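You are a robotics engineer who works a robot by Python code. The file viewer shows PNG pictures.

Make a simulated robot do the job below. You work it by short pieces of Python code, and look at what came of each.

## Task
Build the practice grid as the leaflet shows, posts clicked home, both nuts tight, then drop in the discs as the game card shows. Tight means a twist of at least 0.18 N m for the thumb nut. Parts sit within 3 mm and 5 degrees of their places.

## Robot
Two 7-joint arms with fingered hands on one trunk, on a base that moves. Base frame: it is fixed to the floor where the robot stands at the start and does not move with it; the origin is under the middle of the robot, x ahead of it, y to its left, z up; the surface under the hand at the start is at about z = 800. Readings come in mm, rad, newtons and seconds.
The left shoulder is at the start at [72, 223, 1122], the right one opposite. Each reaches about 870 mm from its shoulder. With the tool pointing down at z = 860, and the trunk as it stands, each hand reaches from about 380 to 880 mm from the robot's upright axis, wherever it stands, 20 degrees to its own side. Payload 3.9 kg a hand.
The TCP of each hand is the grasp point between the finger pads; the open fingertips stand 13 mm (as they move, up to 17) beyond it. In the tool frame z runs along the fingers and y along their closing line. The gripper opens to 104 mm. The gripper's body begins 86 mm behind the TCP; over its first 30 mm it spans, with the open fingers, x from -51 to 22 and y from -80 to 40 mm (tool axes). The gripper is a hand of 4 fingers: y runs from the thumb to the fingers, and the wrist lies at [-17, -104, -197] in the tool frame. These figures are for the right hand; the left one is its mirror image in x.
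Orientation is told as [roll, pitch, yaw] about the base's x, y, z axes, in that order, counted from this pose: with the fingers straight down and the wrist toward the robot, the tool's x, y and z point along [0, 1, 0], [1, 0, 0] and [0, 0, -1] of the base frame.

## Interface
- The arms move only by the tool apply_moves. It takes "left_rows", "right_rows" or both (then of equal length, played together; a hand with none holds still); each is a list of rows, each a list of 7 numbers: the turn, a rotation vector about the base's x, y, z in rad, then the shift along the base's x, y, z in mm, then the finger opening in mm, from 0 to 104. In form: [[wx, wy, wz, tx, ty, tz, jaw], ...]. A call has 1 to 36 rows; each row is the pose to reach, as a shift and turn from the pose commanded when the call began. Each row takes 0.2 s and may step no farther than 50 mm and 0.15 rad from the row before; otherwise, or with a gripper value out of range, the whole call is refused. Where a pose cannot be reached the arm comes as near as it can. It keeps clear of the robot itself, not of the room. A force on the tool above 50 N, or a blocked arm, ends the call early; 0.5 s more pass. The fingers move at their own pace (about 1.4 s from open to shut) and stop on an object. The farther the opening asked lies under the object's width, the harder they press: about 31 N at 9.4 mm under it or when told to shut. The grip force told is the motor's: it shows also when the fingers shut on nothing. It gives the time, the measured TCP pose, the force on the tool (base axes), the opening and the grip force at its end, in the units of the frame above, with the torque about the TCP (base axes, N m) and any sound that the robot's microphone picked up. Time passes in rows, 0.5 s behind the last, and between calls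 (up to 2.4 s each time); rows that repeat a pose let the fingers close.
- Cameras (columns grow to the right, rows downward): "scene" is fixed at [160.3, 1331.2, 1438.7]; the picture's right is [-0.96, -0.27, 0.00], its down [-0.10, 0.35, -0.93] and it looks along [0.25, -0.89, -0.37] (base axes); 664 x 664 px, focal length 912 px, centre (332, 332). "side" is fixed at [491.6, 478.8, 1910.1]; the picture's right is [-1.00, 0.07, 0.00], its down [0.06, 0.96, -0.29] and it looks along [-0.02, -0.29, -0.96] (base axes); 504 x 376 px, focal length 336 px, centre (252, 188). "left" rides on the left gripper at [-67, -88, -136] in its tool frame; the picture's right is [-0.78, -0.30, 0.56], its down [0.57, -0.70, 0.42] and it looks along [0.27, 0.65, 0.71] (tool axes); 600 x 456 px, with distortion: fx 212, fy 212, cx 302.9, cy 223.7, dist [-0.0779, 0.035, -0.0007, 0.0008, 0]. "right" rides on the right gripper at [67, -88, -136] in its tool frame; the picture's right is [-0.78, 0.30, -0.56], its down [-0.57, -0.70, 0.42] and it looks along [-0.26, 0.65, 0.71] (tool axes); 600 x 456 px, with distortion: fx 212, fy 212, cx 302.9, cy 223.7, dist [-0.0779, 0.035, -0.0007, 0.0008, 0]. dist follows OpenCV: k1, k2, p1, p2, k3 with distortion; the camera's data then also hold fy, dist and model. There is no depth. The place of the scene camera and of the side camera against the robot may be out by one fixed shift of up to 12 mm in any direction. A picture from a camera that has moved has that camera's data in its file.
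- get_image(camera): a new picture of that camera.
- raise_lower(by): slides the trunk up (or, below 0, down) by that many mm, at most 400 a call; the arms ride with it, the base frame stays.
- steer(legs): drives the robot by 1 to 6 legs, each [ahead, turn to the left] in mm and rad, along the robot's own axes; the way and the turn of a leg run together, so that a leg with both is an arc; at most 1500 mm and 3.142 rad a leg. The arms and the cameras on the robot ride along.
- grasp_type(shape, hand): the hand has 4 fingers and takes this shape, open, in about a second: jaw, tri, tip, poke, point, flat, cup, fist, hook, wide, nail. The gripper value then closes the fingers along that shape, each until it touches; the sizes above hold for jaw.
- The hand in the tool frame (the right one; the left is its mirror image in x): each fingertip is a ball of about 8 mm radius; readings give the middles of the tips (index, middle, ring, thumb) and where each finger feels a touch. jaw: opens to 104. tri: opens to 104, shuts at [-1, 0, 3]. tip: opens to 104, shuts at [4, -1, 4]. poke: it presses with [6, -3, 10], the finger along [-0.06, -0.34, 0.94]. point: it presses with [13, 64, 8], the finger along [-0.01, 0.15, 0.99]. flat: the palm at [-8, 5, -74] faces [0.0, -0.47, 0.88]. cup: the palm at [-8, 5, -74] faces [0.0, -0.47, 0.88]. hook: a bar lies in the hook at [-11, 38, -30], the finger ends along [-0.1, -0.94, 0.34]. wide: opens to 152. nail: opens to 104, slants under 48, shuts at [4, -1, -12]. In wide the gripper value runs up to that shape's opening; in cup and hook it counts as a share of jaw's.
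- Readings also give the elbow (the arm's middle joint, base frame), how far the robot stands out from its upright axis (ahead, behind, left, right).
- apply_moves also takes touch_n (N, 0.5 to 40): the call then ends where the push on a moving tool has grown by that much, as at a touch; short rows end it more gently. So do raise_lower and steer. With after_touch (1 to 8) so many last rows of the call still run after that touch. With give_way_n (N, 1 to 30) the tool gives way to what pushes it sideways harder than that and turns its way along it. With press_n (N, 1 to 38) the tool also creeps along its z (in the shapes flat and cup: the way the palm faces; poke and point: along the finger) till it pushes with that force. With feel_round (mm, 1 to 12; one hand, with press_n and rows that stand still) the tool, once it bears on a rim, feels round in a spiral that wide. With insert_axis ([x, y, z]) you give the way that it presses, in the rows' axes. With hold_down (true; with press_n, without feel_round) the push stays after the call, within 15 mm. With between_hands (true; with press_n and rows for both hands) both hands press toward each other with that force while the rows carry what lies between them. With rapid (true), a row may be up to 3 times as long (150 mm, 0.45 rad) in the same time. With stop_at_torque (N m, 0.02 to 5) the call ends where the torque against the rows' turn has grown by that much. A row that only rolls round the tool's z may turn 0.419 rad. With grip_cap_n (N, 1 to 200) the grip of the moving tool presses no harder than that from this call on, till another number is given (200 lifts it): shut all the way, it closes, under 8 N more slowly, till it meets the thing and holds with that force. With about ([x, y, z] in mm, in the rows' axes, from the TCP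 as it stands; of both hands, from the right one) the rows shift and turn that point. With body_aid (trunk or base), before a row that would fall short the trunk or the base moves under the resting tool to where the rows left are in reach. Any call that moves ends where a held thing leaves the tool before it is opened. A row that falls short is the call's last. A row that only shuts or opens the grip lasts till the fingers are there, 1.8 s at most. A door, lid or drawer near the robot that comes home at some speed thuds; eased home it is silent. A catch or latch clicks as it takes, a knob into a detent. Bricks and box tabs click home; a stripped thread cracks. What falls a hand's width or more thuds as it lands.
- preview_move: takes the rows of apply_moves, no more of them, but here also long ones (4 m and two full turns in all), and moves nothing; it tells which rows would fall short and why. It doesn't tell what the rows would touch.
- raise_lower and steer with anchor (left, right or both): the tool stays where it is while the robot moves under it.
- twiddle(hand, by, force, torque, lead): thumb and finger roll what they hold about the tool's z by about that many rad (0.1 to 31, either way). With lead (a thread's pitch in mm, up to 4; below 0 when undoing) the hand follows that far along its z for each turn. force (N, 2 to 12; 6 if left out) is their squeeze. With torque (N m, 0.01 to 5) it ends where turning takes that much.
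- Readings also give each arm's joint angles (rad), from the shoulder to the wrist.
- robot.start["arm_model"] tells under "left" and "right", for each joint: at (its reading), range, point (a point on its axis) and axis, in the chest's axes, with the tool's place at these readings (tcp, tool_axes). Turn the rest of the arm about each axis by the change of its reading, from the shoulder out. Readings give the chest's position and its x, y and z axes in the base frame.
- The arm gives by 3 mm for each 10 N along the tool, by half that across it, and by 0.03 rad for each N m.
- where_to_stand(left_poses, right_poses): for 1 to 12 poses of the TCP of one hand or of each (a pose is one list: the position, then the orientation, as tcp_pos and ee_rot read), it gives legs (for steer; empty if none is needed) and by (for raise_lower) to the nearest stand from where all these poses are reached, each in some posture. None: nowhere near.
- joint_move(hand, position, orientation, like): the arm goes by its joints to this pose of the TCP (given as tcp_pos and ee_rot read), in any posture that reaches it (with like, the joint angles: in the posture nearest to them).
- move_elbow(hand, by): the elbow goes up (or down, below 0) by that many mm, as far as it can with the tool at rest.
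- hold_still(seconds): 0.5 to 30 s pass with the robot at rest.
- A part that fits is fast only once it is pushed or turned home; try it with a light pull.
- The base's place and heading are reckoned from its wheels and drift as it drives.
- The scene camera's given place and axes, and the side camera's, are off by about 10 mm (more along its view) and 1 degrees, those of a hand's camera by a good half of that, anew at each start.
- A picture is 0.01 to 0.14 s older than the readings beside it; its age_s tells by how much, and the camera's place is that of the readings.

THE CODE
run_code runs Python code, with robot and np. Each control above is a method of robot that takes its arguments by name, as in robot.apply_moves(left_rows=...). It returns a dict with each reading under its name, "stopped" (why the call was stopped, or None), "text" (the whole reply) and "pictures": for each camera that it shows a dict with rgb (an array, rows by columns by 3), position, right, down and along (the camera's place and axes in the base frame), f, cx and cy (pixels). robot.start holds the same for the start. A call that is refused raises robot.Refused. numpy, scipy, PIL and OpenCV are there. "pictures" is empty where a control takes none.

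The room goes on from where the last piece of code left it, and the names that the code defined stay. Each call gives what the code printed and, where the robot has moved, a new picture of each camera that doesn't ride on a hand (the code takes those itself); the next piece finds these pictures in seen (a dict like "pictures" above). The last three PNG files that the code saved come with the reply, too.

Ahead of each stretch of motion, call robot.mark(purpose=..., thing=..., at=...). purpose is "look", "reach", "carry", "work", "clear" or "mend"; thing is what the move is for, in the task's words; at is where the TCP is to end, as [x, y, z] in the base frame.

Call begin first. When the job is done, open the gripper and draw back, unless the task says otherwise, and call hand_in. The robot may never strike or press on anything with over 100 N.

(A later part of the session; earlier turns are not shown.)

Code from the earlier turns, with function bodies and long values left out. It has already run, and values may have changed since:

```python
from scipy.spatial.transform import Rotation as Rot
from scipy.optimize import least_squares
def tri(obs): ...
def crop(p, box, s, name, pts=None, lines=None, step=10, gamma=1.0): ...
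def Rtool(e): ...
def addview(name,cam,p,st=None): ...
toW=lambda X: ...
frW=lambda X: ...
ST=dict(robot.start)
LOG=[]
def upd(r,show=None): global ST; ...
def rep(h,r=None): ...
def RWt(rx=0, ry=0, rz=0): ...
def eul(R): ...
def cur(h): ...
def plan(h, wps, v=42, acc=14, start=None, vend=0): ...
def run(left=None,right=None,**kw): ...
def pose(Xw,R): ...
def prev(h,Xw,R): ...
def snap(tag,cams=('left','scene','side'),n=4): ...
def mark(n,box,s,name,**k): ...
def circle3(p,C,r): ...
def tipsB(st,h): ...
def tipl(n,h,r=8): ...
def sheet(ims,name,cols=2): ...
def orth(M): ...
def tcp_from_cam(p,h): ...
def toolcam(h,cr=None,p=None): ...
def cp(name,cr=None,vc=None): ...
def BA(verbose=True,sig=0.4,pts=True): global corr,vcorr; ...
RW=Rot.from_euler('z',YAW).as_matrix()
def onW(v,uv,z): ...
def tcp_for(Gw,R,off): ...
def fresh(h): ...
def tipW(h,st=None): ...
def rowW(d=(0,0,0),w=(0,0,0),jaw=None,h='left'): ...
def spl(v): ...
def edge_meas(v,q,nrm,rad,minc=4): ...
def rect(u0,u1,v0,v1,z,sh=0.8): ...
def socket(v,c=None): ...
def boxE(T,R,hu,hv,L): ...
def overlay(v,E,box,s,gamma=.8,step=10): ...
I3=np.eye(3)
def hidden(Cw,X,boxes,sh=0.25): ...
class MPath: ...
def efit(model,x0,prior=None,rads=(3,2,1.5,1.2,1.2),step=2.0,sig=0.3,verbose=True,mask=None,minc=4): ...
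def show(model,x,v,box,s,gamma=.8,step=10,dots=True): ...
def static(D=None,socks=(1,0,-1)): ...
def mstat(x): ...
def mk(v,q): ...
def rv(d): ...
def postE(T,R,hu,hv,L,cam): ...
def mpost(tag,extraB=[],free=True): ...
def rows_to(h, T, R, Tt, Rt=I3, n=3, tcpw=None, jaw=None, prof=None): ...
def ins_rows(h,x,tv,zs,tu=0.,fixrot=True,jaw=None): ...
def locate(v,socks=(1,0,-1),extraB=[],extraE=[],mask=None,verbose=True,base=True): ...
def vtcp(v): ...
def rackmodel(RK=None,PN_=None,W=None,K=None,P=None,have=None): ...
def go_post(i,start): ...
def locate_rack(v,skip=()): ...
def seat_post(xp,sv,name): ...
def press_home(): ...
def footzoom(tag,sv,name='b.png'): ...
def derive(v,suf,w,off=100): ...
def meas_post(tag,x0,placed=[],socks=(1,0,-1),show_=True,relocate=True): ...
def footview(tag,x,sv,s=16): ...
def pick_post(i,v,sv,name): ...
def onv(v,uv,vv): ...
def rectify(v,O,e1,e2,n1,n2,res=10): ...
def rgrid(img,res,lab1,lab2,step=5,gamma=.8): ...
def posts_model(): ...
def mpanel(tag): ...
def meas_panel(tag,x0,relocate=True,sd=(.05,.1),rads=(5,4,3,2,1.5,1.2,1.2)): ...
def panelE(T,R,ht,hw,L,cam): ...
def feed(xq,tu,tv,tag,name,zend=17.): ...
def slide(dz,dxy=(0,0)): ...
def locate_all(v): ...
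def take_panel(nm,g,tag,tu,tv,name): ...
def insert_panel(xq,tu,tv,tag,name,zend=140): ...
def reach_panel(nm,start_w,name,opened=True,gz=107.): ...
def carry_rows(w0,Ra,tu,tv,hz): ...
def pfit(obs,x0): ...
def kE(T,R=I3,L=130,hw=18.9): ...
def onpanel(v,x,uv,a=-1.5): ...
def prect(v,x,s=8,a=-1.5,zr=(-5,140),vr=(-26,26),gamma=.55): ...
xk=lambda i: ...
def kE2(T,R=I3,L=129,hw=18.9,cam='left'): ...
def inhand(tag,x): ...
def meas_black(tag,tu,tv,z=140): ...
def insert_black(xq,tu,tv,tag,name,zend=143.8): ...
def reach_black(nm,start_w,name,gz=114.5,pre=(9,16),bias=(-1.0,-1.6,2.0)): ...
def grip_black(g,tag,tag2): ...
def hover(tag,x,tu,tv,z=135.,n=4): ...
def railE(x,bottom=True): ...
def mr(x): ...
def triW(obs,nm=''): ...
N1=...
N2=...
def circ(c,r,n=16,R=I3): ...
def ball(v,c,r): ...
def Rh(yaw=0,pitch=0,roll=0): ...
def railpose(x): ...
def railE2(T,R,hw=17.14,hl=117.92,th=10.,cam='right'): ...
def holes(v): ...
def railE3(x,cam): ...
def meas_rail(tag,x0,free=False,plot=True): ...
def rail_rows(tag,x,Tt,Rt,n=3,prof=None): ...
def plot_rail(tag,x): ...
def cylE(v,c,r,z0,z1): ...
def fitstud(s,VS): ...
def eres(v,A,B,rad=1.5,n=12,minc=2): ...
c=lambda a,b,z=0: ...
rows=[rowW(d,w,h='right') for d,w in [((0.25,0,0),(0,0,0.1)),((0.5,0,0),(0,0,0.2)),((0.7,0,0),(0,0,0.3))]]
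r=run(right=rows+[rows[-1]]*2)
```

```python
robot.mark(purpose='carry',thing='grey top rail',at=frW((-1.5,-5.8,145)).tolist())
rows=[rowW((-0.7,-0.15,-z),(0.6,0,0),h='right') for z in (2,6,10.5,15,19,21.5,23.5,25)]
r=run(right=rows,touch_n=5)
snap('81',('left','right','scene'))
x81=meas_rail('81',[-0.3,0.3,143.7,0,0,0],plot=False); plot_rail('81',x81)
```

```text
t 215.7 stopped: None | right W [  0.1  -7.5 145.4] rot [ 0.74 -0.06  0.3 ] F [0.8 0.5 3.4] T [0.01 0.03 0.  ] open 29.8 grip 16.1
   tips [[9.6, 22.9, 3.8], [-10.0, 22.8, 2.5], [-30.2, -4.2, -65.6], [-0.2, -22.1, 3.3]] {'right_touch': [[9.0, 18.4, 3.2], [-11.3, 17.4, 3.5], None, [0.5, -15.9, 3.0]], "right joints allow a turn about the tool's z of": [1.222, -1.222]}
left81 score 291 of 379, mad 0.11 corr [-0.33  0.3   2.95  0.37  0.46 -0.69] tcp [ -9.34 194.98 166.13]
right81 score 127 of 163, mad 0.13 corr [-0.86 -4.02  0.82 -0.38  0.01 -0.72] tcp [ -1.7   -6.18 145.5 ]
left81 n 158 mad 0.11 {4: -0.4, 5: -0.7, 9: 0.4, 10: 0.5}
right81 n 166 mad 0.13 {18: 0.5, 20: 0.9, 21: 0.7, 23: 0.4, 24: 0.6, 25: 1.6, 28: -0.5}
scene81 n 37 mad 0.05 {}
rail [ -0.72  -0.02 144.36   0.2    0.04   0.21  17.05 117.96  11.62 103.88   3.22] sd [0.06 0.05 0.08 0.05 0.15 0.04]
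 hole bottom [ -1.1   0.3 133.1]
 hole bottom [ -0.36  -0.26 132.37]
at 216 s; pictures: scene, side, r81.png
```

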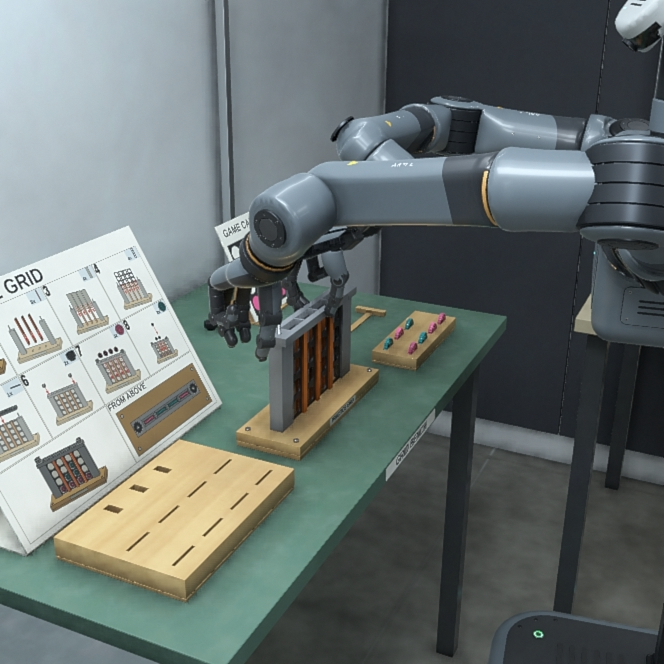

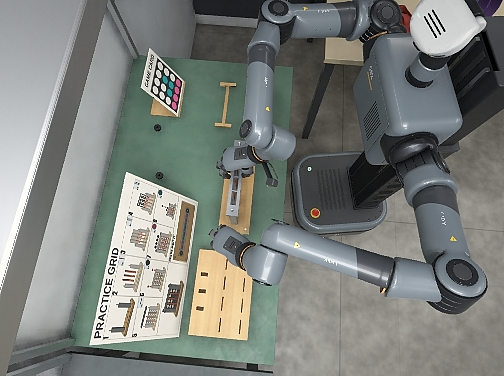

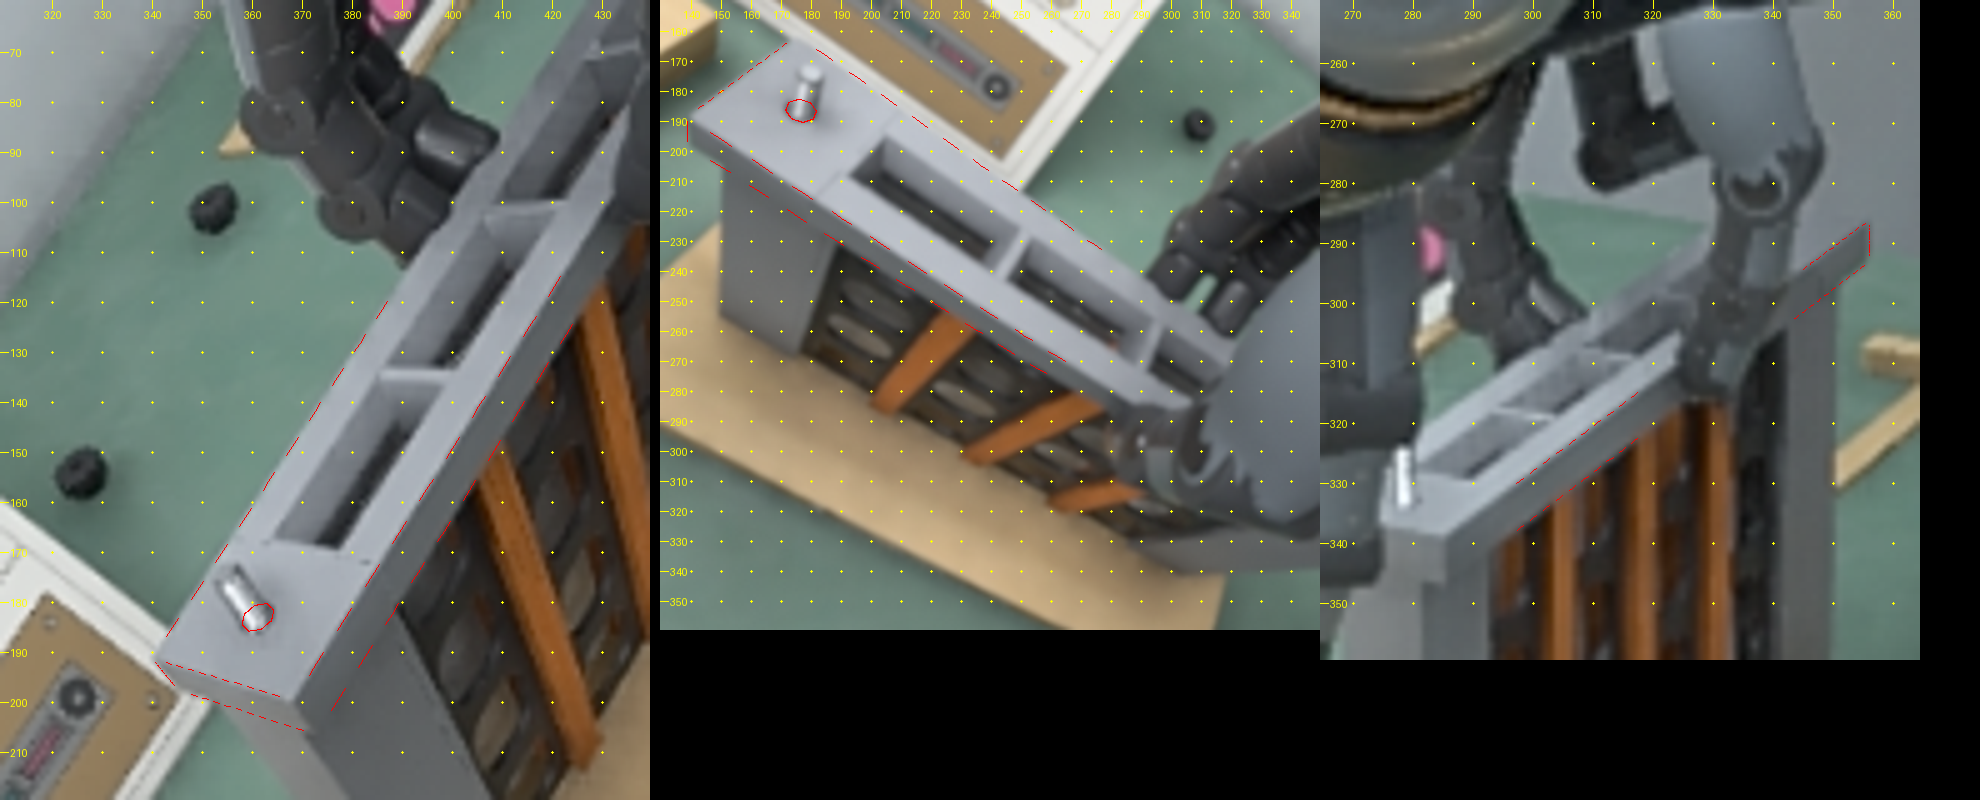

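```python
RAIL=(np.array([-0.3,0,132.4]),I3,17.06,117.94,11.7); ZR=144.1
sheet([crop(cp('left71'),(190,0,430,220),4,None,gamma=.8,step=20),crop(cp('scene49'),(190,190,330,350),6,None,gamma=.8,step=10)],'g1.png')
sheet([crop(cp('left50'),(190,0,540,300),3,None,gamma=.8,step=20),crop(cp('side81'),(100,30,240,260),5,None,gamma=.8,step=10)],'g2.png')
sheet([crop(cp('left70'),(140,0,470,300),3,None,gamma=.8,step=20),crop(cp('scene49'),(90,200,250,440),4,None,gamma=.8,step=20)],'g3.png')
```

```text
Traceback (most recent call last):
  File "code131", line 4, in <module>
    sheet([crop(cp('left50'),(190,0,540,300),3,None,gamma=.8,step=20),crop(cp('side81'),(100,30,240,260),5,None,gamma=.8,step=10)],'g2.png')
                                                                           ~~^^^^^^^^^^
  File "code14", line 13, in cp
    v=views[name]; p=dict(v['p']); c=(cr or corr)[v['cam']]+(vcorr if vc is None else vc).get(name,0)
      ~~~~~^^^^^^
KeyError: 'side81'
at 216 s; pictures: g1.png
```

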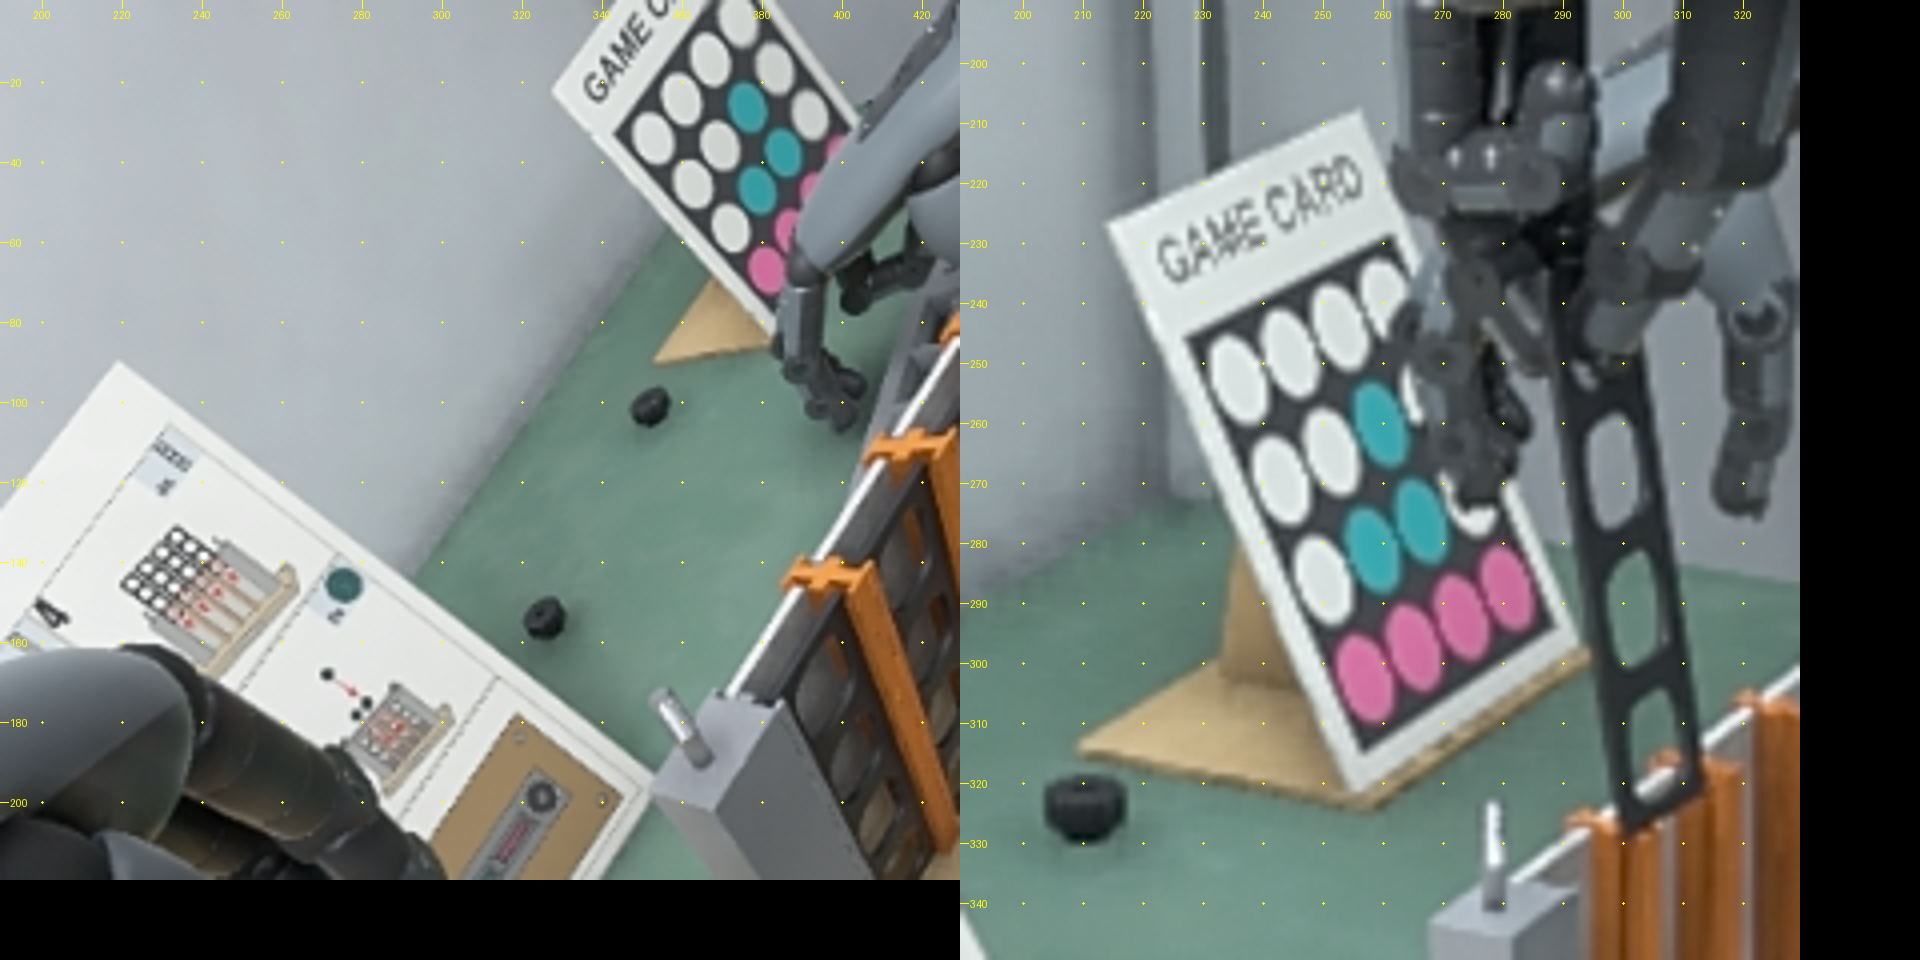

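```python
CT=triW([('left71',(327.5,22)),('scene49',(213.5,226.3)),('left69',(355.5,106))],'card top-left')
CB=triW([('left70',(386,137)),('scene49',(255.5,322))],'card bottom-left')
CBB=triW([('left71',(353,90)),('scene49',(209,314)),('left70',(360.5,124.5))],'card base back-left')
LT=triW([('left71',(219,89.5)),('left70',(161.5,148)),('left48',(273.5,161))],'leaflet top-right')
LB=triW([('left71',(353.5,196.5)),('left48',(385.7,269.5))],'leaflet bottom-right')
print(toW(np.array([72,223,1122.])),toW(np.array([72,-223,1122.])))
def prev(h,w,R):
    p0,R_=cur(h); row=[*map(float,Rot.from_matrix(R@R_.T).as_rotvec()),*map(float,frW(w)-p0),40.]
    up=[0,0,0,0,0,60,40.]; mid=list(row); mid[5]=60.
    t=robot.preview_move(**{h+'_rows':[up,mid,row]})['text']; return t.split('\n')[0][:260] if 'every row' in t else t[:500]
for yaw in(0,10,20,30): print('N2 right',yaw,prev('right',N2+[0,-4,-2],Rh(yaw,0)))
for yaw in(-10,0,10,20): print('N1 left',yaw,prev('left',N1+[0,4,-2],Rh(yaw,0)))
```

```text
card top-left [ 332.33 -267.59  155.5 ] [[-0.1, 0.5], [0.6, 0.3], [-0.3, -0.6]]
card bottom-left [ 251.03 -270.28  -19.27] [[-0.1, -0.2], [0.1, 0.2]]
card base back-left [ 352.15 -268.59  -20.14] [[0.3, 0.3], [0.1, 0.1], [-0.3, -0.5]]
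leaflet top-right [282.04  47.09 243.28] [[0.4, 0.7], [-1.0, -0.9], [0.4, 0.2]]
leaflet bottom-right [136.62  47.97 -22.86] [[0.4, 0.1], [-0.4, -0.2]]
[-448.46    5.99  300.7 ] [-375.55 -434.01  300.7 ]
N2 right 0 every row is in reach
N2 right 10 every row is in reach
N2 right 20 right hand would fall short: row 3 (row 3: joint 7 at its end (1 is at the shoulder); short by 27.0 mm and 0.0 rad; another posture of the arm reaches the last pose; with body_aid the robot looks for a place from which the rows are in reach)
right fingertips at the last pose, as now bent (base frame): [[808.0, -107.0, 807.0], [812.0, -126.0, 808.0], [789.0, -150.0, 876.0], [765.0, -124.0, 808.0]]
N2 right 30 right hand would fall short: row 2, 3 (row 2: joint 7 at its end (1 is at the shoulder); short by 41.0 mm and 0.052 rad; another posture of the arm reaches the last pose; with body_aid the robot looks for a place from which the rows are in reach)
right fingertips at the last pose, as now bent (base frame): [[806.0, -103.0, 807.0], [813.0, -122.0, 808.0], [794.0, -149.0, 876.0], [766.0, -127.0, 808.0]]
N1 left -10 left hand would fall short: row 2, 3 (row 2: joint 1, 2 at its end (1 is at the shoulder); short by 175.0 mm and 0.157 rad; the last pose is in reach with the trunk moved by -100.0 mm; with body_aid the robot looks for a place from which the rows are in reach)
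left fingertips at the last pose, as now bent (base frame): [[803.0, 54.0, 809.0], [810.0, 73.0, 809.0], [785.0, 102.0, 867.0], [757.0, 80.0, 810.0]]
N1 left 0 left hand would fall short: row 2, 3 (row 2: joint 1, 2 at its end (1 is at the shoulder); short by 173.0 mm and 0.227 rad; the last pose is in reach with the trunk moved by -150.0 mm; with body_aid the robot looks for a place from which the rows are in reach)
left fingertips at the last pose, as now bent (base frame): [[806.0, 58.0, 809.0], [809.0, 78.0, 809.0], [780.0, 102.0, 867.0], [756.0, 75.0, 810.0]]
N1 left 10 left hand would fall short: row 2, 3 (row 2: joint 1, 2 at its end (1 is at the shoulder); short by 171.0 mm and 0.314 rad; the last pose is in reach with the trunk moved by -200.0 mm; with body_aid the robot looks for a place from which the rows are in reach)
left fingertips at the last pose, as now bent (base frame): [[808.0, 62.0, 809.0], [807.0, 82.0, 809.0], [774.0, 101.0, 867.0], [756.0, 71.0, 810.0]]
N1 left 20 left hand would fall short: row 2, 3 (row 2: joint 1, 2 at its end (1 is at the shoulder); short by 171.0 mm and 0.401 rad; the last pose is in reach with the trunk moved by 50.0 mm; with body_aid the robot looks for a place from which the rows are in reach)
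left fingertips at the last pose, as now bent (base frame): [[809.0, 67.0, 809.0], [805.0, 87.0, 809.0], [769.0, 99.0, 867.0], [756.0, 66.0, 810.0]]
at 216 s; pictures: scene, side
```

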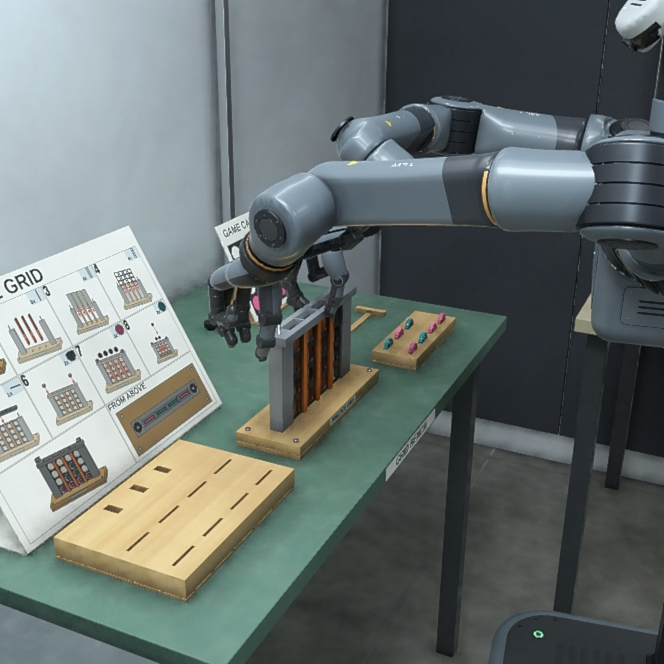

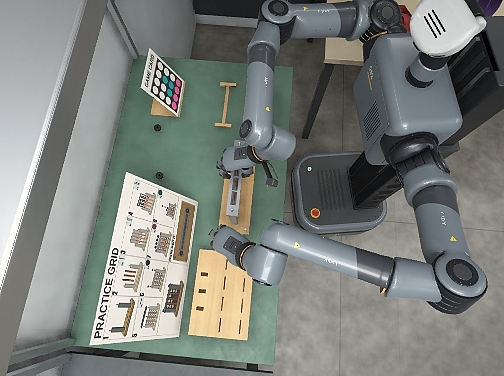

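```python
AM=robot.start['arm_model']
import json
print(json.dumps(AM,default=lambda o:np.array(o).tolist())[:3000])
print(ST['chest position'],ST['chest axes'],ST['trunk travel left (down, up)'],ST.get('stands out'),ST.get('robot x, y, heading'))
print(ST['left_joint angles'],ST['left_elbow'],ST['right_joint angles'],ST['right_elbow'])
```

```text
{"left": {"at": [0.07871, 1.3844, 0.74281, 2.1403, 1.51303, -1.79874, 0.46635], "range": [[-1.15192, 2.96706], [-0.40143, 2.56563], [-2.56563, 2.56563], [0.03491, 2.51327], [-2.86234, 2.86234], [-2.00713, 2.00713], [-3.00197, 3.00197]], "point": [[69.8, 153.4, 0.1], [71.4, 222.9, 0.2], [74.6, 308.1, -15.8], [102.5, 510.2, -31.6], [175.4, 488.8, 52.2], [327.0, 442.2, 232.0], [360.2, 442.2, 188.1]], "axis": [[0.0001, -0.9553, -0.2956], [0.9969, -0.0233, 0.0754], [-0.0368, -0.9823, 0.1837], [0.7257, -0.1527, -0.6709], [-0.5588, 0.4382, -0.7041], [-0.3589, -0.8932, -0.271], [-0.602, -0.0004, 0.7985]], "slides": [false, false, false, false, false, false, false], "tcp": [431.5, 425.5, 35.5], "tool_axes": [[-0.0002, 1.0, 0.0004], [1.0, 0.0002, 0.0002], [0.0002, 0.0004, -1.0]]}, "right": {"at": [1.7017, 0.79762, -1.04632, 1.39853, -1.90189, 1.54793, -2.20767], "range": [[-1.15192, 2.96706], [-0.40143, 2.56563], [-2.56563, 2.56563], [0.03491, 2.51327], [-2.86234, 2.86234], [-2.00713, 2.00713], [-3.00197, 3.00197]], "point": [[69.8, -153.7, 0.1], [90.2, -216.3, 22.2], [165.7, -253.0, 44.0], [352.3, -311.9, 103.7], [429.4, -241.2, 146.6], [503.1, -18.3, 195.6], [536.2, -18.3, 151.6]], "axis": [[-0.0001, -0.9554, 0.2954], [0.1307, -0.2929, -0.9472], [0.8712, -0.4221, 0.2507], [-0.3501, -0.1761, 0.92], [0.4885, 0.8037, 0.3398], [-0.6421, 0.5947, -0.4838], [0.6019, 0.0003, -0.7985]], "slides": [false, false, false, false, false, false, false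], "tcp": [607.6, -1.4, -1.0], "tool_axes": [[-0.0002, 1.0, 0.0002], [1.0, 0.0002, 0.0002], [0.0002, 0.0002, -1.0]]}}
[-0.6, 0.8, 1122.6] [[1.0, -0.0001, 0.0003], [0.0001, 1.0, 0.0002], [-0.0003, -0.0002, 1.0]] [-575.0, 365.0] [599.0, 235.0, 558.0, 294.0] [-0.2, 1.0, -0.001]
[-0.73, 2.026, 0.723, 1.941, 2.152, -0.71, -0.319] [114.4, 482.7, 1243.9] [1.651, 0.401, -1.225, 1.504, -2.115, 1.623, -1.58] [376.8, -208.8, 1174.7]
at 216 s; pictures: none, as the robot has not moved
```

```python
CH=np.array([0,0.5,1122.])
def fk(h,q,ch=CH):
    M=AM[h]; R=np.eye(3); t=np.zeros(3); P=[]
    for i in range(7):
        a=np.array(M['axis'][i]); a=a/np.linalg.norm(a); p=np.array(M['point'][i]); P.append(R@p+t+ch)
        Ri=Rot.from_rotvec(a*(q[i]-M['at'][i])).as_matrix(); t=R@(p-Ri@p)+t; R=R@Ri
    return R@np.array(M['tcp'])+t+ch,R@np.array(M['tool_axes']).T,np.array(P)
for h in('left','right'):
    p,R_,P=fk(h,ST[h+'_joint angles']); print(h,p-cur(h)[0],Rot.from_matrix(R_@cur(h)[1].T).as_rotvec(),P[3],toW(P).round().tolist())
def ik(h,p,R_,q0,ch=CH,w=0.02,margin=0.03):
    lo,hi=np.array(AM[h]['range']).T; q0=np.clip(q0,lo+margin+1e-3,hi-margin-1e-3)
    f=lambda q:(lambda a:np.r_[a[0]-p,300*Rot.from_matrix(a[1]@R_.T).as_rotvec(),w*(q-q0)])(fk(h,q,ch))
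    s=least_squares(f,q0,bounds=(lo+margin,hi-margin),max_nfev=80); return s.x,np.linalg.norm(s.fun[:6])
def boxdist(X,lo,hi): return np.linalg.norm(np.maximum(0,np.maximum(lo-X,X-hi)),axis=-1).min()
def clear(h,q,ch=CH):
    p,R_,P=fk(h,q,ch); W=toW(P); seg=np.r_[np.linspace(W[3],W[4],12),np.linspace(W[4],W[5],20),np.linspace(W[5],W[6],5)]
    g=min(boxdist(seg,np.array([-17,-118,0]),np.array([17,118,144])),boxdist(seg,np.array([-12,92,0]),np.array([12,116,162])),boxdist(seg,np.array([-12,-116,0]),np.array([12,-92,162])))
    L=np.linspace(LB,LT,30); lf=np.linalg.norm(seg[:,None]-L[None],axis=2).min()
    return g,lf,W
rng=np.random.default_rng(0)
for h,yaws in(('left',(-20,-10,0,10,20)),('right',(0,10,20,30,40,50))):
    lo,hi=np.array(AM[h]['range']).T
    for yaw in yaws:
        sols=[]
        for k in range(10):
            q0=np.array(ST[h+'_joint angles'])+(rng.normal(0,0.7,7) if k else 0)
            q,e=ik(h,frW(N1+[0,0,-2]),Rh(yaw),q0)
            g,lf,W=clear(h,q); sols.append((e>1,-g,e,q,lf,W))
        sols.sort(key=lambda s:(s[0],s[2] if s[0] else s[1]))
        for s in sols[:2]: print(h,yaw,'err %.1f grid %.0f leaflet %.0f'%(s[2],-s[1],s[4]),s[3].round(2),'elbow',s[5][3].round(),'j6',s[5][5].round())
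```

```text
left [-0.38  0.71 -0.86] [-0.  0.  0.] [ 115.48  482.19 1242.15] [[-439.0, -63.0, 301.0], [-464.0, 2.0, 306.0], [-468.0, 82.0, 341.0], [-448.0, 269.0, 421.0], [-335.0, 266.0, 411.0], [-102.0, 263.0, 356.0], [-71.0, 247.0, 314.0]]
right [-0.57  0.65 -0.87] [0. 0. 0.] [ 379.03 -207.52 1175.51] [[-389.0, -366.0, 301.0], [-359.0, -424.0, 322.0], [-273.0, -416.0, 331.0], [-75.0, -369.0, 354.0], [-49.0, -259.0, 364.0], [-105.0, -27.0, 341.0], [-72.0, -26.0, 297.0]]
left -20 err 0.0 grid 71 leaflet 41 [ 1.32  0.44 -1.34  0.81  1.41 -0.72  0.15] elbow [-156.   83.  257.] j6 [184.  19. 188.]
left -20 err 0.0 grid 66 leaflet 41 [ 1.28  0.43 -1.23  0.81  1.32 -0.76  0.13] elbow [-159.   81.  246.] j6 [184.  19. 188.]
left -10 err 0.0 grid 76 leaflet 54 [ 1.36  0.48 -1.49  0.9   1.29 -0.69  0.53] elbow [-157.   89.  266.] j6 [176.   2. 188.]
left -10 err 0.0 grid 61 leaflet 54 [ 1.24  0.44 -1.22  0.88  1.09 -0.79  0.45] elbow [-162.   86.  237.] j6 [176.   2. 188.]
left 0 err 0.0 grid 45 leaflet 66 [ 1.15  0.36 -1.02  0.87  0.79 -0.92  0.64] elbow [-168.   73.  211.] j6 [172. -15. 188.]
left 0 err 0.0 grid 43 leaflet 66 [ 1.15  0.35 -1.    0.87  0.77 -0.93  0.63] elbow [-168.   72.  209.] j6 [172. -15. 188.]
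left 10 err 0.0 grid 40 leaflet 79 [ 1.14  0.31 -1.    0.85  0.65 -1.    0.84] elbow [-167.   61.  206.] j6 [170. -34. 188.]
left 10 err 231.8 grid 78 leaflet 242 [-1.12  2.54  0.82  1.94  0.79 -0.43  1.74] elbow [-316.  212.  439.] j6 [-33.  80. 277.]
left 20 err 0.0 grid 56 leaflet 91 [ 1.26  0.35 -1.29  0.85  0.79 -1.01  1.15] elbow [-157.   61.  233.] j6 [172. -52. 188.]
left 20 err 0.0 grid 54 leaflet 91 [ 1.25  0.35 -1.27  0.84  0.78 -1.01  1.14] elbow [-158.   60.  231.] j6 [172. -52. 188.]
right 0 err 24.7 grid 85 leaflet 120 [ 1.44 -0.06 -0.5   0.13 -2.83  0.89 -2.41] elbow [-113. -276.  277.] j6 [149. -67. 189.]
right 0 err 24.7 grid 85 leaflet 120 [ 1.44 -0.06 -0.5   0.13 -2.83  0.89 -2.41] elbow [-113. -276.  277.] j6 [149. -67. 189.]
right 10 err 19.4 grid 93 leaflet 125 [ 1.42 -0.04 -0.37  0.13 -2.83  0.82 -2.66] elbow [-108. -285.  274.] j6 [158. -80. 189.]
right 10 err 19.4 grid 93 leaflet 125 [ 1.42 -0.04 -0.37  0.13 -2.83  0.82 -2.66] elbow [-108. -285.  274.] j6 [158. -80. 189.]
right 20 err 17.1 grid 102 leaflet 133 [ 1.39 -0.03 -0.2   0.13 -2.83  0.77 -2.94] elbow [-104. -294.  270.] j6 [167. -95. 188.]
right 20 err 17.1 grid 102 leaflet 133 [ 1.39 -0.03 -0.2   0.13 -2.83  0.77 -2.94] elbow [-104. -294.  270.] j6 [167. -95. 188.]
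right 30 err 27.4 grid 120 leaflet 141 [ 1.44  0.14 -1.48  0.32 -1.56  0.67 -2.97] elbow [ -93. -319.  265.] j6 [ 164. -107.  188.]
right 30 err 27.4 grid 120 leaflet 141 [ 1.44  0.14 -1.48  0.32 -1.56  0.67 -2.97] elbow [ -93. -319.  265.] j6 [ 164. -107.  188.]
right 40 err 50.1 grid 123 leaflet 150 [ 1.45  0.27 -1.54  0.55 -1.57  0.62 -2.97] elbow [ -81. -353.  274.] j6 [ 151. -116.  186.]
right 40 err 50.1 grid 123 leaflet 150 [ 1.45  0.27 -1.54  0.55 -1.57  0.62 -2.97] elbow [ -81. -353.  274.] j6 [ 151. -116.  186.]
right 50 err 78.6 grid 116 leaflet 158 [ 1.47  0.35 -1.61  0.72 -1.57  0.55 -2.97] elbow [ -74. -374.  286.] j6 [ 134. -122.  183.]
right 50 err 78.6 grid 116 leaflet 158 [ 1.47  0.35 -1.61  0.72 -1.57  0.55 -2.97] elbow [ -74. -374.  286.] j6 [ 134. -122.  183.]
at 216 s; pictures: none, as the robot has not moved
```

```python
snap('81',('side',))
sheet([crop(cp('left69'),(460,180,600,340),6,None,gamma=.8,step=10),crop(cp('left70'),(460,140,600,320),6,None,gamma=.8,step=10)],'g1.png')
sheet([crop(cp('scene49'),(365,300,465,375),10,None,gamma=.8,step=10),crop(cp('right81'),(290,340,440,456),6,None,gamma=.8,step=10)],'g2.png')
```

```text
at 216 s; pictures: g1.png, g2.png
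```

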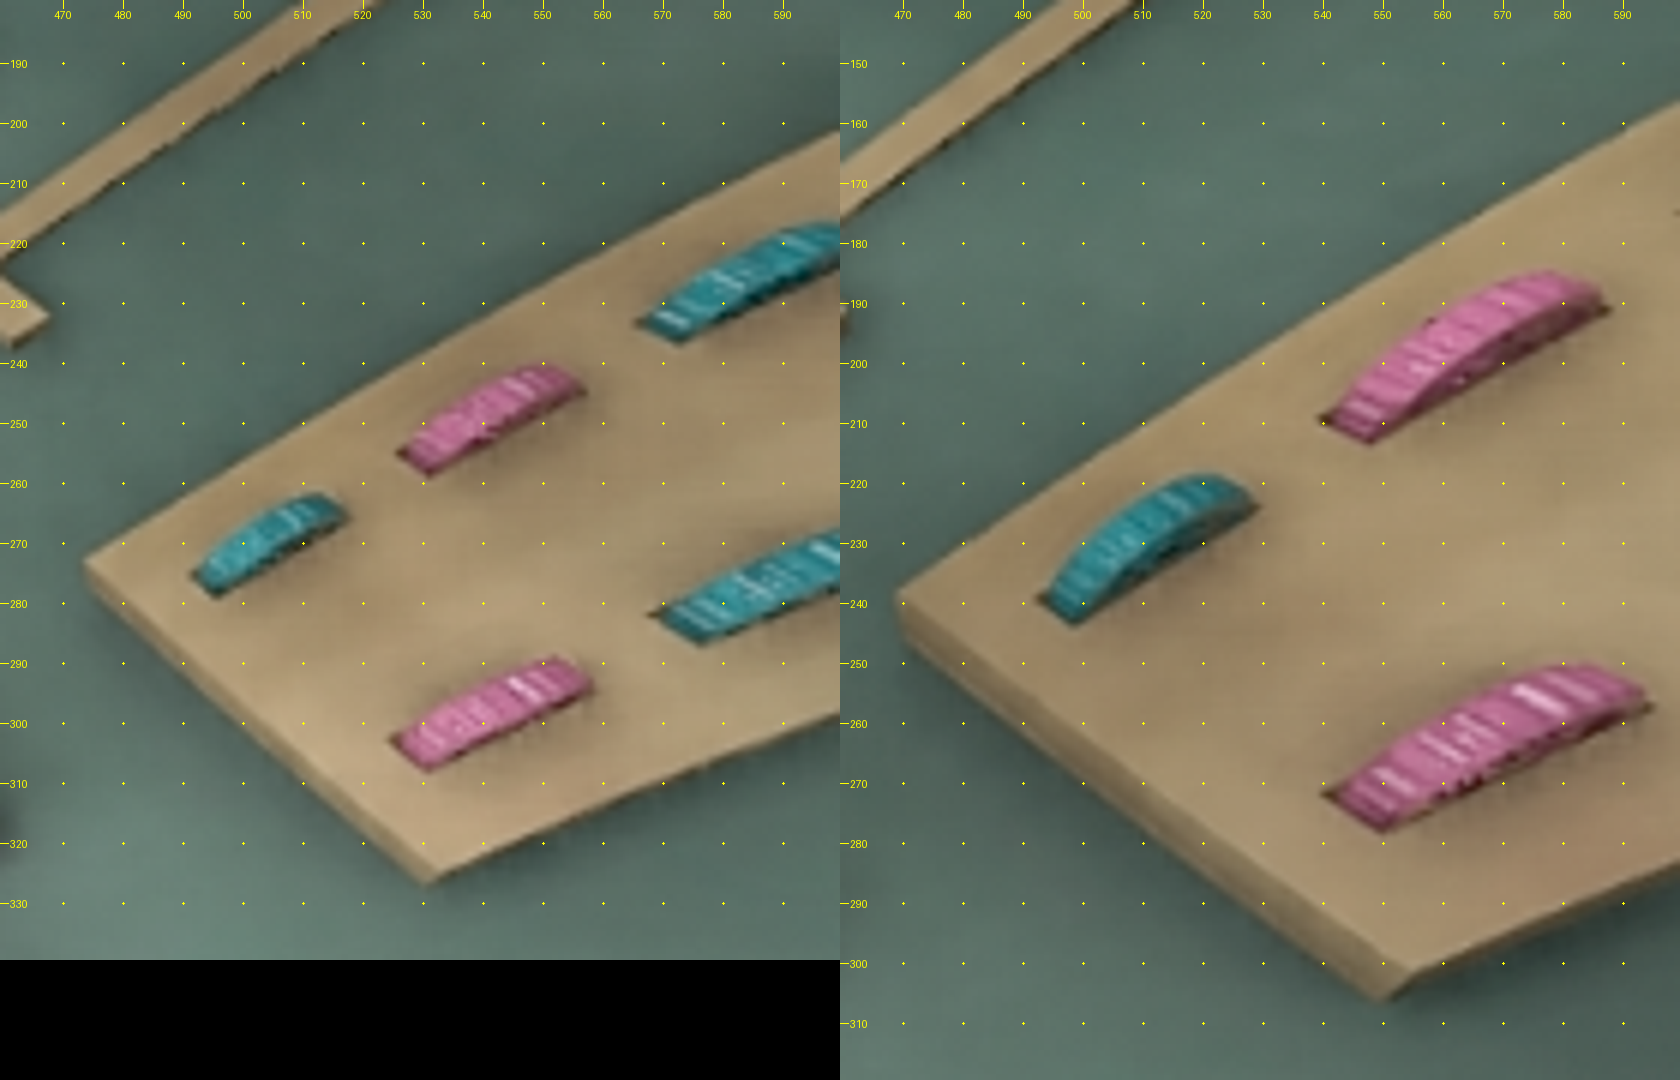

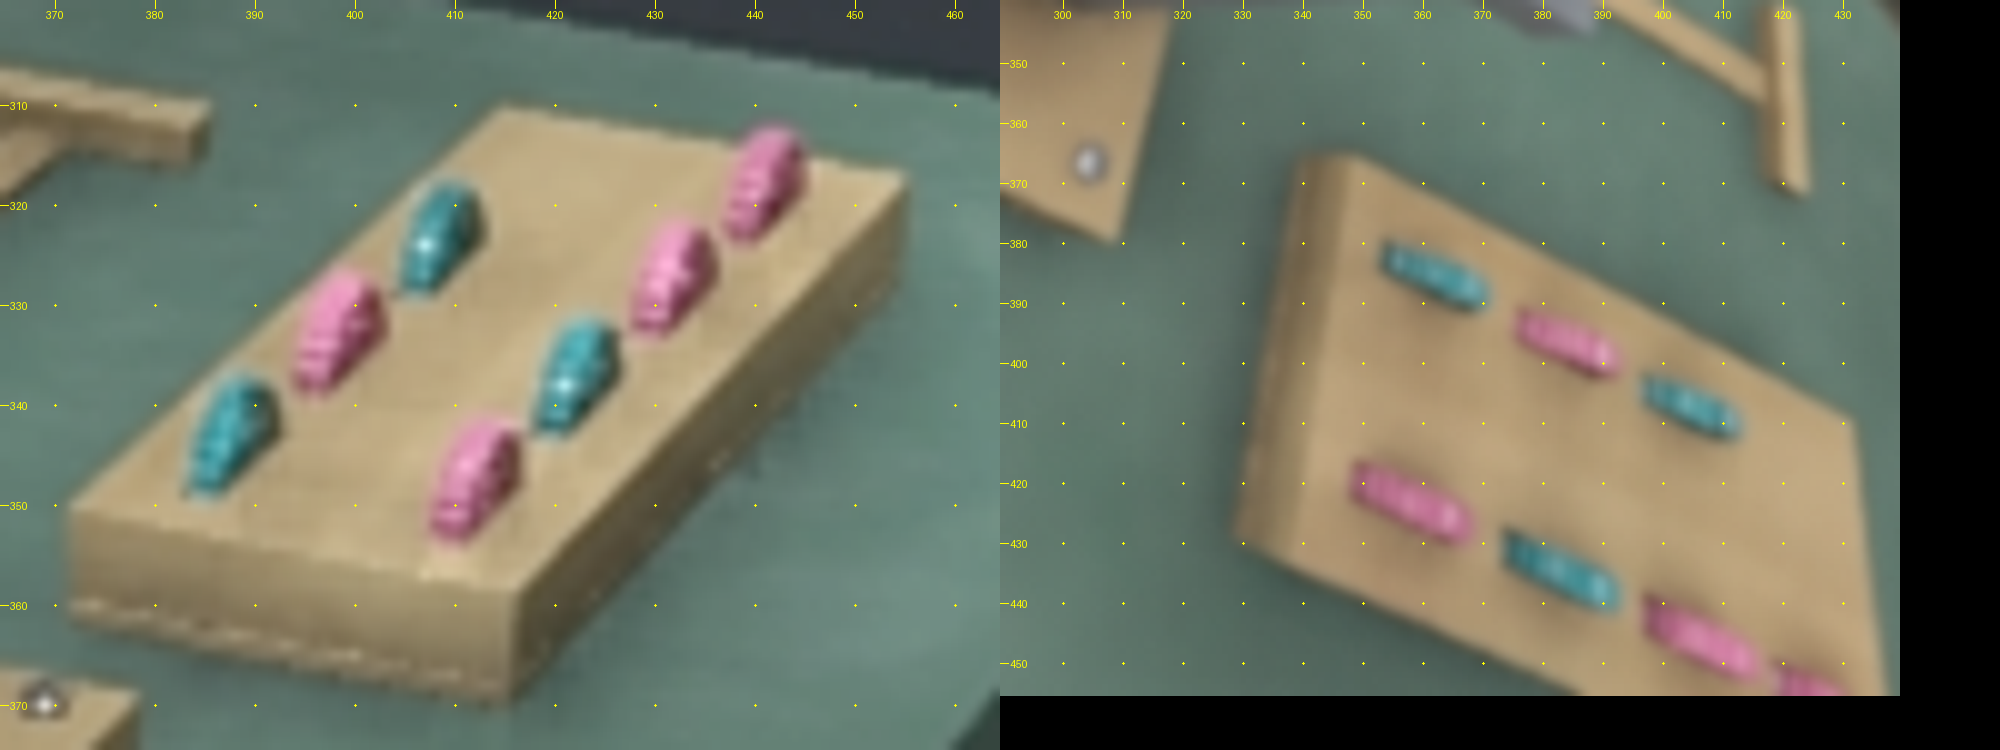

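```python
DA=triW([('left69',(473.5,273)),('left70',(468.5,238.3)),('scene49',(371.5,350))],'rack back-left')
DB=triW([('left69',(532,326.5)),('left70',(554.5,301.7)),('scene49',(416,358.5))],'rack front-left')
zt=0.5*(DA[2]+DB[2]); print(onW('scene49',(414.5,310),zt),onW('scene49',(455.3,316.7),zt))
for nm,obs in dict(B1a=[('left69',(491.3,275.3)),('left70',(492.3,239.3))],B1b=[('left69',(495.7,279.3)),('left70',(498.5,244))],B1c=[('left69',(518,265.5)),('left70',(529.7,224))],
  B2a=[('left69',(525.5,255)),('left70',(539,209.3))],B2b=[('left69',(531,259)),('left70',(548,213.5))],B2c=[('left69',(557.5,244.5)),('left70',(588,191))],
  F1a=[('left69',(524.5,302.7)),('left70',(539.7,271.7))],F1b=[('left69',(531,308)),('left70',(550,278.5))],F1c=[('left69',(559,294.3)),('left70',(595.5,257.3))]).items():
    print(nm,[onW(v,uv,zt).round(1).tolist() for v,uv in obs])
```

```text
rack back-left [ -10.35 -205.61    0.37] [[-0.1, -0.0], [0.3, 0.1], [-0.1, -0.0]]
rack front-left [ -90.87 -204.61    1.19] [[0.3, -0.8], [-0.5, 1.4], [-0.0, -0.1]]
[ -10.65 -414.44    0.78] [ -90.38 -415.97    0.78]
B1a [[-25.1, -219.8, 0.8], [-24.8, -219.7, 0.8]]
B1b [[-32.0, -219.5, 0.8], [-31.9, -219.4, 0.8]]
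B1c [[-31.2, -252.7, 0.8], [-31.5, -252.6, 0.8]]
B2a [[-25.0, -269.9, 0.8], [-24.4, -269.7, 0.8]]
B2b [[-32.0, -269.4, 0.8], [-31.8, -269.7, 0.8]]
B2c [[-31.9, -302.8, 0.8], [-31.6, -302.7, 0.8]]
F1a [[-69.1, -219.9, 0.8], [-68.6, -219.7, 0.8]]
F1b [[-76.3, -219.8, 0.8], [-76.0, -219.6, 0.8]]
F1c [[-75.8, -252.3, 0.8], [-75.9, -252.5, 0.8]]
at 216 s; pictures: none, as the robot has not moved
```

```python
DISC={'T1':(-28.4,-236.1),'P2':(-28.4,-286.1),'T3':(-28.4,-336.1),'P1':(-72.5,-236.1),'T2':(-72.5,-286.1),'P3':(-72.5,-336.1),'P4':(-72.5,-386.1)}
def ikb(h,p,R_,q0,bx=0,by=0,th=0,dz=0,**k):
    Rb=Rot.from_rotvec([0,0,th]).as_matrix(); return ik(h,Rb.T@(p-[bx,by,dz]),Rb.T@R_,q0,**k)
qr=np.array(ST['right_joint angles'])
poses=[('N2',N2+[0,0,-2],5),('N1',N1+[0,0,-2],5),('N1',N1+[0,0,-2],15),('studR',(0,-104,172),5),('studL',(0,104,172),15),('P1',(-72.5,-240,12),0),('P4',(-72.5,-390,12),0),('T1',(-28,-240,12),0),('col1',(0,62,170),0)]
for base in [(0,0,0),(60,0,0),(0,0,0.2),(30,2,0.15),(50,4,0.15)]:
    print('base',base)
    for nm,w,yaw in poses:
        q,e=ikb('right',frW(np.array(w,float)),Rh(yaw),qr,*base); print('   ',nm,yaw,'err %.1f'%e,q.round(2))
```

```text
base (0, 0, 0)
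    N2 5 err 0.0 [ 1.31  0.45 -1.16  0.53 -2.04  0.85 -2.62]
    N1 5 err 21.7 [ 1.43 -0.05 -0.44  0.13 -2.83  0.85 -2.53]
    N1 15 err 17.8 [ 1.41 -0.03 -0.29  0.13 -2.83  0.79 -2.8 ]
    studR 5 err 0.0 [ 1.59  0.75 -1.16  1.84 -2.04  1.61 -1.68]
    studL 15 err 0.0 [ 1.83  0.12 -1.27  1.05 -1.98  1.4  -1.9 ]
    P1 0 err 0.0 [ 1.53  1.05 -1.63  2.34 -2.3   1.4  -1.22]
    P4 0 err 11.3 [ 2.19  1.5  -2.54  2.48 -2.42  0.9  -1.31]
    T1 0 err 0.0 [ 1.35  1.1  -1.46  2.23 -2.33  1.39 -1.42]
    col1 0 err 0.0 [ 1.76  0.17 -1.19  1.17 -2.11  1.63 -1.67]
base (60, 0, 0)
    N2 5 err 0.0 [ 1.25  0.7  -1.23  1.04 -2.14  0.95 -2.32]
    N1 5 err 0.0 [ 1.42  0.19 -1.26  0.63 -2.21  1.01 -2.19]
    N1 15 err 0.0 [ 1.41  0.25 -1.32  0.67 -2.07  0.9  -2.38]
    studR 5 err 0.0 [ 1.7   0.79 -1.24  2.01 -1.94  1.62 -1.5 ]
    studL 15 err 0.0 [ 1.79  0.14 -1.19  1.26 -2.07  1.54 -1.76]
    P1 0 err 0.0 [ 1.63  0.97 -1.73  2.48 -2.3   1.48 -1.  ]
    P4 0 err 58.0 [ 2.15  1.54 -2.54  2.48 -2.34  0.89 -1.4 ]
    T1 0 err 0.0 [ 1.56  1.07 -1.67  2.39 -2.31  1.41 -1.17]
    col1 0 err 0.0 [ 1.79  0.19 -1.21  1.35 -2.05  1.7  -1.51]
base (0, 0, 0.2)
    N2 5 err 0.0 [ 1.2   0.88 -1.22  0.93 -2.03  0.88 -2.41]
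    N1 5 err 0.0 [ 1.35  0.38 -1.21  0.54 -2.18  0.96 -2.28]
    N1 15 err 0.0 [ 1.32  0.44 -1.19  0.59 -2.09  0.88 -2.5 ]
    studR 5 err 0.0 [ 1.52  1.03 -1.15  2.01 -2.    1.65 -1.6 ]
    studL 15 err 0.0 [ 1.69  0.39 -1.21  1.3  -2.09  1.53 -1.8 ]
    P1 0 err 0.0 [ 1.62  1.28 -1.81  2.48 -2.31  1.39 -1.07]
    P4 0 err 40.9 [ 2.08  2.3  -2.54  2.48 -2.37  0.96 -1.99]
    T1 0 err 0.0 [ 1.4   1.37 -1.58  2.38 -2.32  1.35 -1.29]
    col1 0 err 0.0 [ 1.69  0.45 -1.22  1.39 -2.08  1.7  -1.55]
base (30, 2, 0.15)
    N2 5 err 0.0 [ 1.22  0.89 -1.27  1.06 -2.07  0.9  -2.31]
    N1 5 err 0.0 [ 1.36  0.41 -1.26  0.72 -2.2   1.01 -2.17]
    N1 15 err 0.0 [ 1.33  0.46 -1.25  0.75 -2.11  0.92 -2.37]
    studR 5 err 0.0 [ 1.58  0.98 -1.17  2.06 -1.97  1.66 -1.54]
    studL 15 err 0.0 [ 1.7   0.33 -1.19  1.35 -2.09  1.57 -1.76]
    P1 0 err 0.0 [ 2.17  0.86 -2.25  2.48 -2.18  1.13 -0.65]
    P4 0 err 56.6 [ 2.06  2.25 -2.54  2.48 -2.34  0.92 -2.  ]
    T1 0 err 0.0 [ 1.39  1.31 -1.57  2.43 -2.34  1.41 -1.25]
    col1 0 err 0.0 [ 1.74  0.39 -1.25  1.43 -2.03  1.7  -1.49]
base (50, 4, 0.15)
    N2 5 err 0.0 [ 1.2   0.96 -1.27  1.19 -2.1   0.92 -2.24]
    N1 5 err 0.0 [ 1.35  0.48 -1.29  0.88 -2.21  1.05 -2.08]
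    N1 15 err 0.0 [ 1.31  0.53 -1.25  0.91 -2.16  0.96 -2.29]
    studR 5 err 0.0 [ 1.63  0.99 -1.22  2.11 -1.93  1.66 -1.47]
    studL 15 err 0.0 [ 1.71  0.34 -1.19  1.41 -2.09  1.6  -1.71]
    P1 0 err 2.5 [ 2.74  0.03 -2.37  2.48 -2.13  0.56  0.13]
    P4 0 err 69.6 [ 2.02  2.5  -2.54  2.48 -2.28  0.88 -2.28]
    T1 0 err 0.0 [ 1.62  1.26 -1.8   2.48 -2.32  1.37 -1.1 ]
    col1 0 err 0.0 [ 1.75  0.4  -1.25  1.49 -2.02  1.73 -1.44]
at 216 s; pictures: none, as the robot has not moved
```

```python
for dz in(120,160,200):
    print('dz',dz)
    for nm,w,yaw in poses[5:]+[('P3',(-72.5,-340,12),0),('P4up',(-72.5,-390,60),0),('col4',(0,-70,170),0)]:
        q,e=ikb('right',frW(np.array(w,float)),Rh(yaw),qr,60,0,0,dz); print('   ',nm,yaw,'err %.1f'%e,q.round(2))
seen_=set()
for l in LOG:
    if l.get('left_shape')=='tip':
        k=round(l['left_opening']/3)
        if k not in seen_: seen_.add(k); print(l['left_opening'],l['left_gripper_force'],l['left_fingertips'],l.get('left_touch'))
```

```text
dz 120
    P1 0 err 0.0 [ 1.44  0.73 -1.95  2.26 -2.61  1.43 -0.84]
    P4 0 err 13.1 [ 1.79  0.8  -2.54  2.45 -2.83  1.2  -0.47]
    T1 0 err 0.0 [ 1.51  0.77 -1.98  2.18 -2.57  1.29 -0.91]
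    col1 0 err 0.0 [ 1.61  0.11 -1.36  1.35 -2.21  1.58 -1.41]
    P3 0 err 0.0 [ 1.66  0.86 -2.34  2.42 -2.79  1.27 -0.62]
    P4up 0 err 28.1 [ 1.91  0.95 -2.54  2.48 -2.76  1.09 -0.62]
    col4 0 err 0.0 [ 1.5   0.53 -1.36  1.88 -2.23  1.63 -1.33]
dz 160
    P1 0 err 0.0 [ 1.41  0.63 -2.04  2.16 -2.66  1.39 -0.77]
    P4 0 err 18.0 [ 1.68  0.64 -2.54  2.32 -2.83  1.22 -0.37]
    T1 0 err 0.0 [ 1.45  0.69 -2.03  2.08 -2.63  1.27 -0.85]
    col1 0 err 0.0 [ 1.54  0.07 -1.39  1.32 -2.28  1.55 -1.39]
    P3 0 err 0.0 [ 1.59  0.7  -2.39  2.31 -2.83  1.27 -0.5 ]
    P4up 0 err 11.9 [ 1.81  0.84 -2.54  2.47 -2.83  1.19 -0.5 ]
    col4 0 err 0.0 [ 1.45  0.5  -1.43  1.85 -2.3   1.58 -1.3 ]
dz 200
    P1 0 err 0.0 [ 1.34  0.55 -2.08  2.04 -2.72  1.35 -0.73]
    P4 0 err 22.5 [ 1.58  0.54 -2.54  2.19 -2.83  1.22 -0.33]
    T1 0 err 0.0 [ 1.38  0.61 -2.07  1.97 -2.69  1.24 -0.81]
    col1 0 err 0.0 [ 1.48  0.03 -1.44  1.27 -2.33  1.5  -1.37]
    P3 0 err 0.0 [ 1.56  0.49 -2.47  2.17 -2.83  1.24 -0.34]
    P4up 0 err 17.1 [ 1.7   0.66 -2.54  2.35 -2.83  1.22 -0.38]
    col4 0 err 0.0 [ 1.4   0.46 -1.49  1.81 -2.37  1.54 -1.27]
98.1 0.1 [[-12.8, 58.1, 2.8], [10.6, -2.7, -40.8], [30.2, -7.6, -48.0], [0.0, -59.6, 1.7]] None
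32.0 0.0 [[-9.5, 22.7, 3.5], [11.6, -3.7, -46.1], [29.7, -7.0, -53.9], [-0.7, -24.3, 3.0]] None
17.3 31.0 [[-8.2, 15.1, 2.7], [11.3, -3.4, -52.2], [30.6, -6.4, -60.6], [3.2, -12.3, 2.1]] [[-7.2, 10.8, 3.6], None, None, [0.6, -8.1, 2.1]]
35.4 0.1 [[-8.9, 23.7, 3.9], [11.3, -4.1, -46.0], [29.7, -7.2, -53.6], [-0.5, -26.9, 2.6]] None
20.1 15.0 [[-7.2, 14.2, 2.8], [10.5, -4.3, -51.1], [30.4, -6.4, -58.7], [1.6, -15.7, 2.5]] [[-7.0, 9.0, 3.3], None, None, [-1.0, -9.5, 2.0]]
15.8 15.0 [[-8.2, 13.3, 3.7], [10.5, -2.9, -56.9], [30.9, -4.1, -65.7], [0.0, -17.8, 3.4]] [[-7.2, 9.3, 4.2], None, None, [-1.3, -11.0, 2.4]]
at 216 s; pictures: none, as the robot has not moved
```

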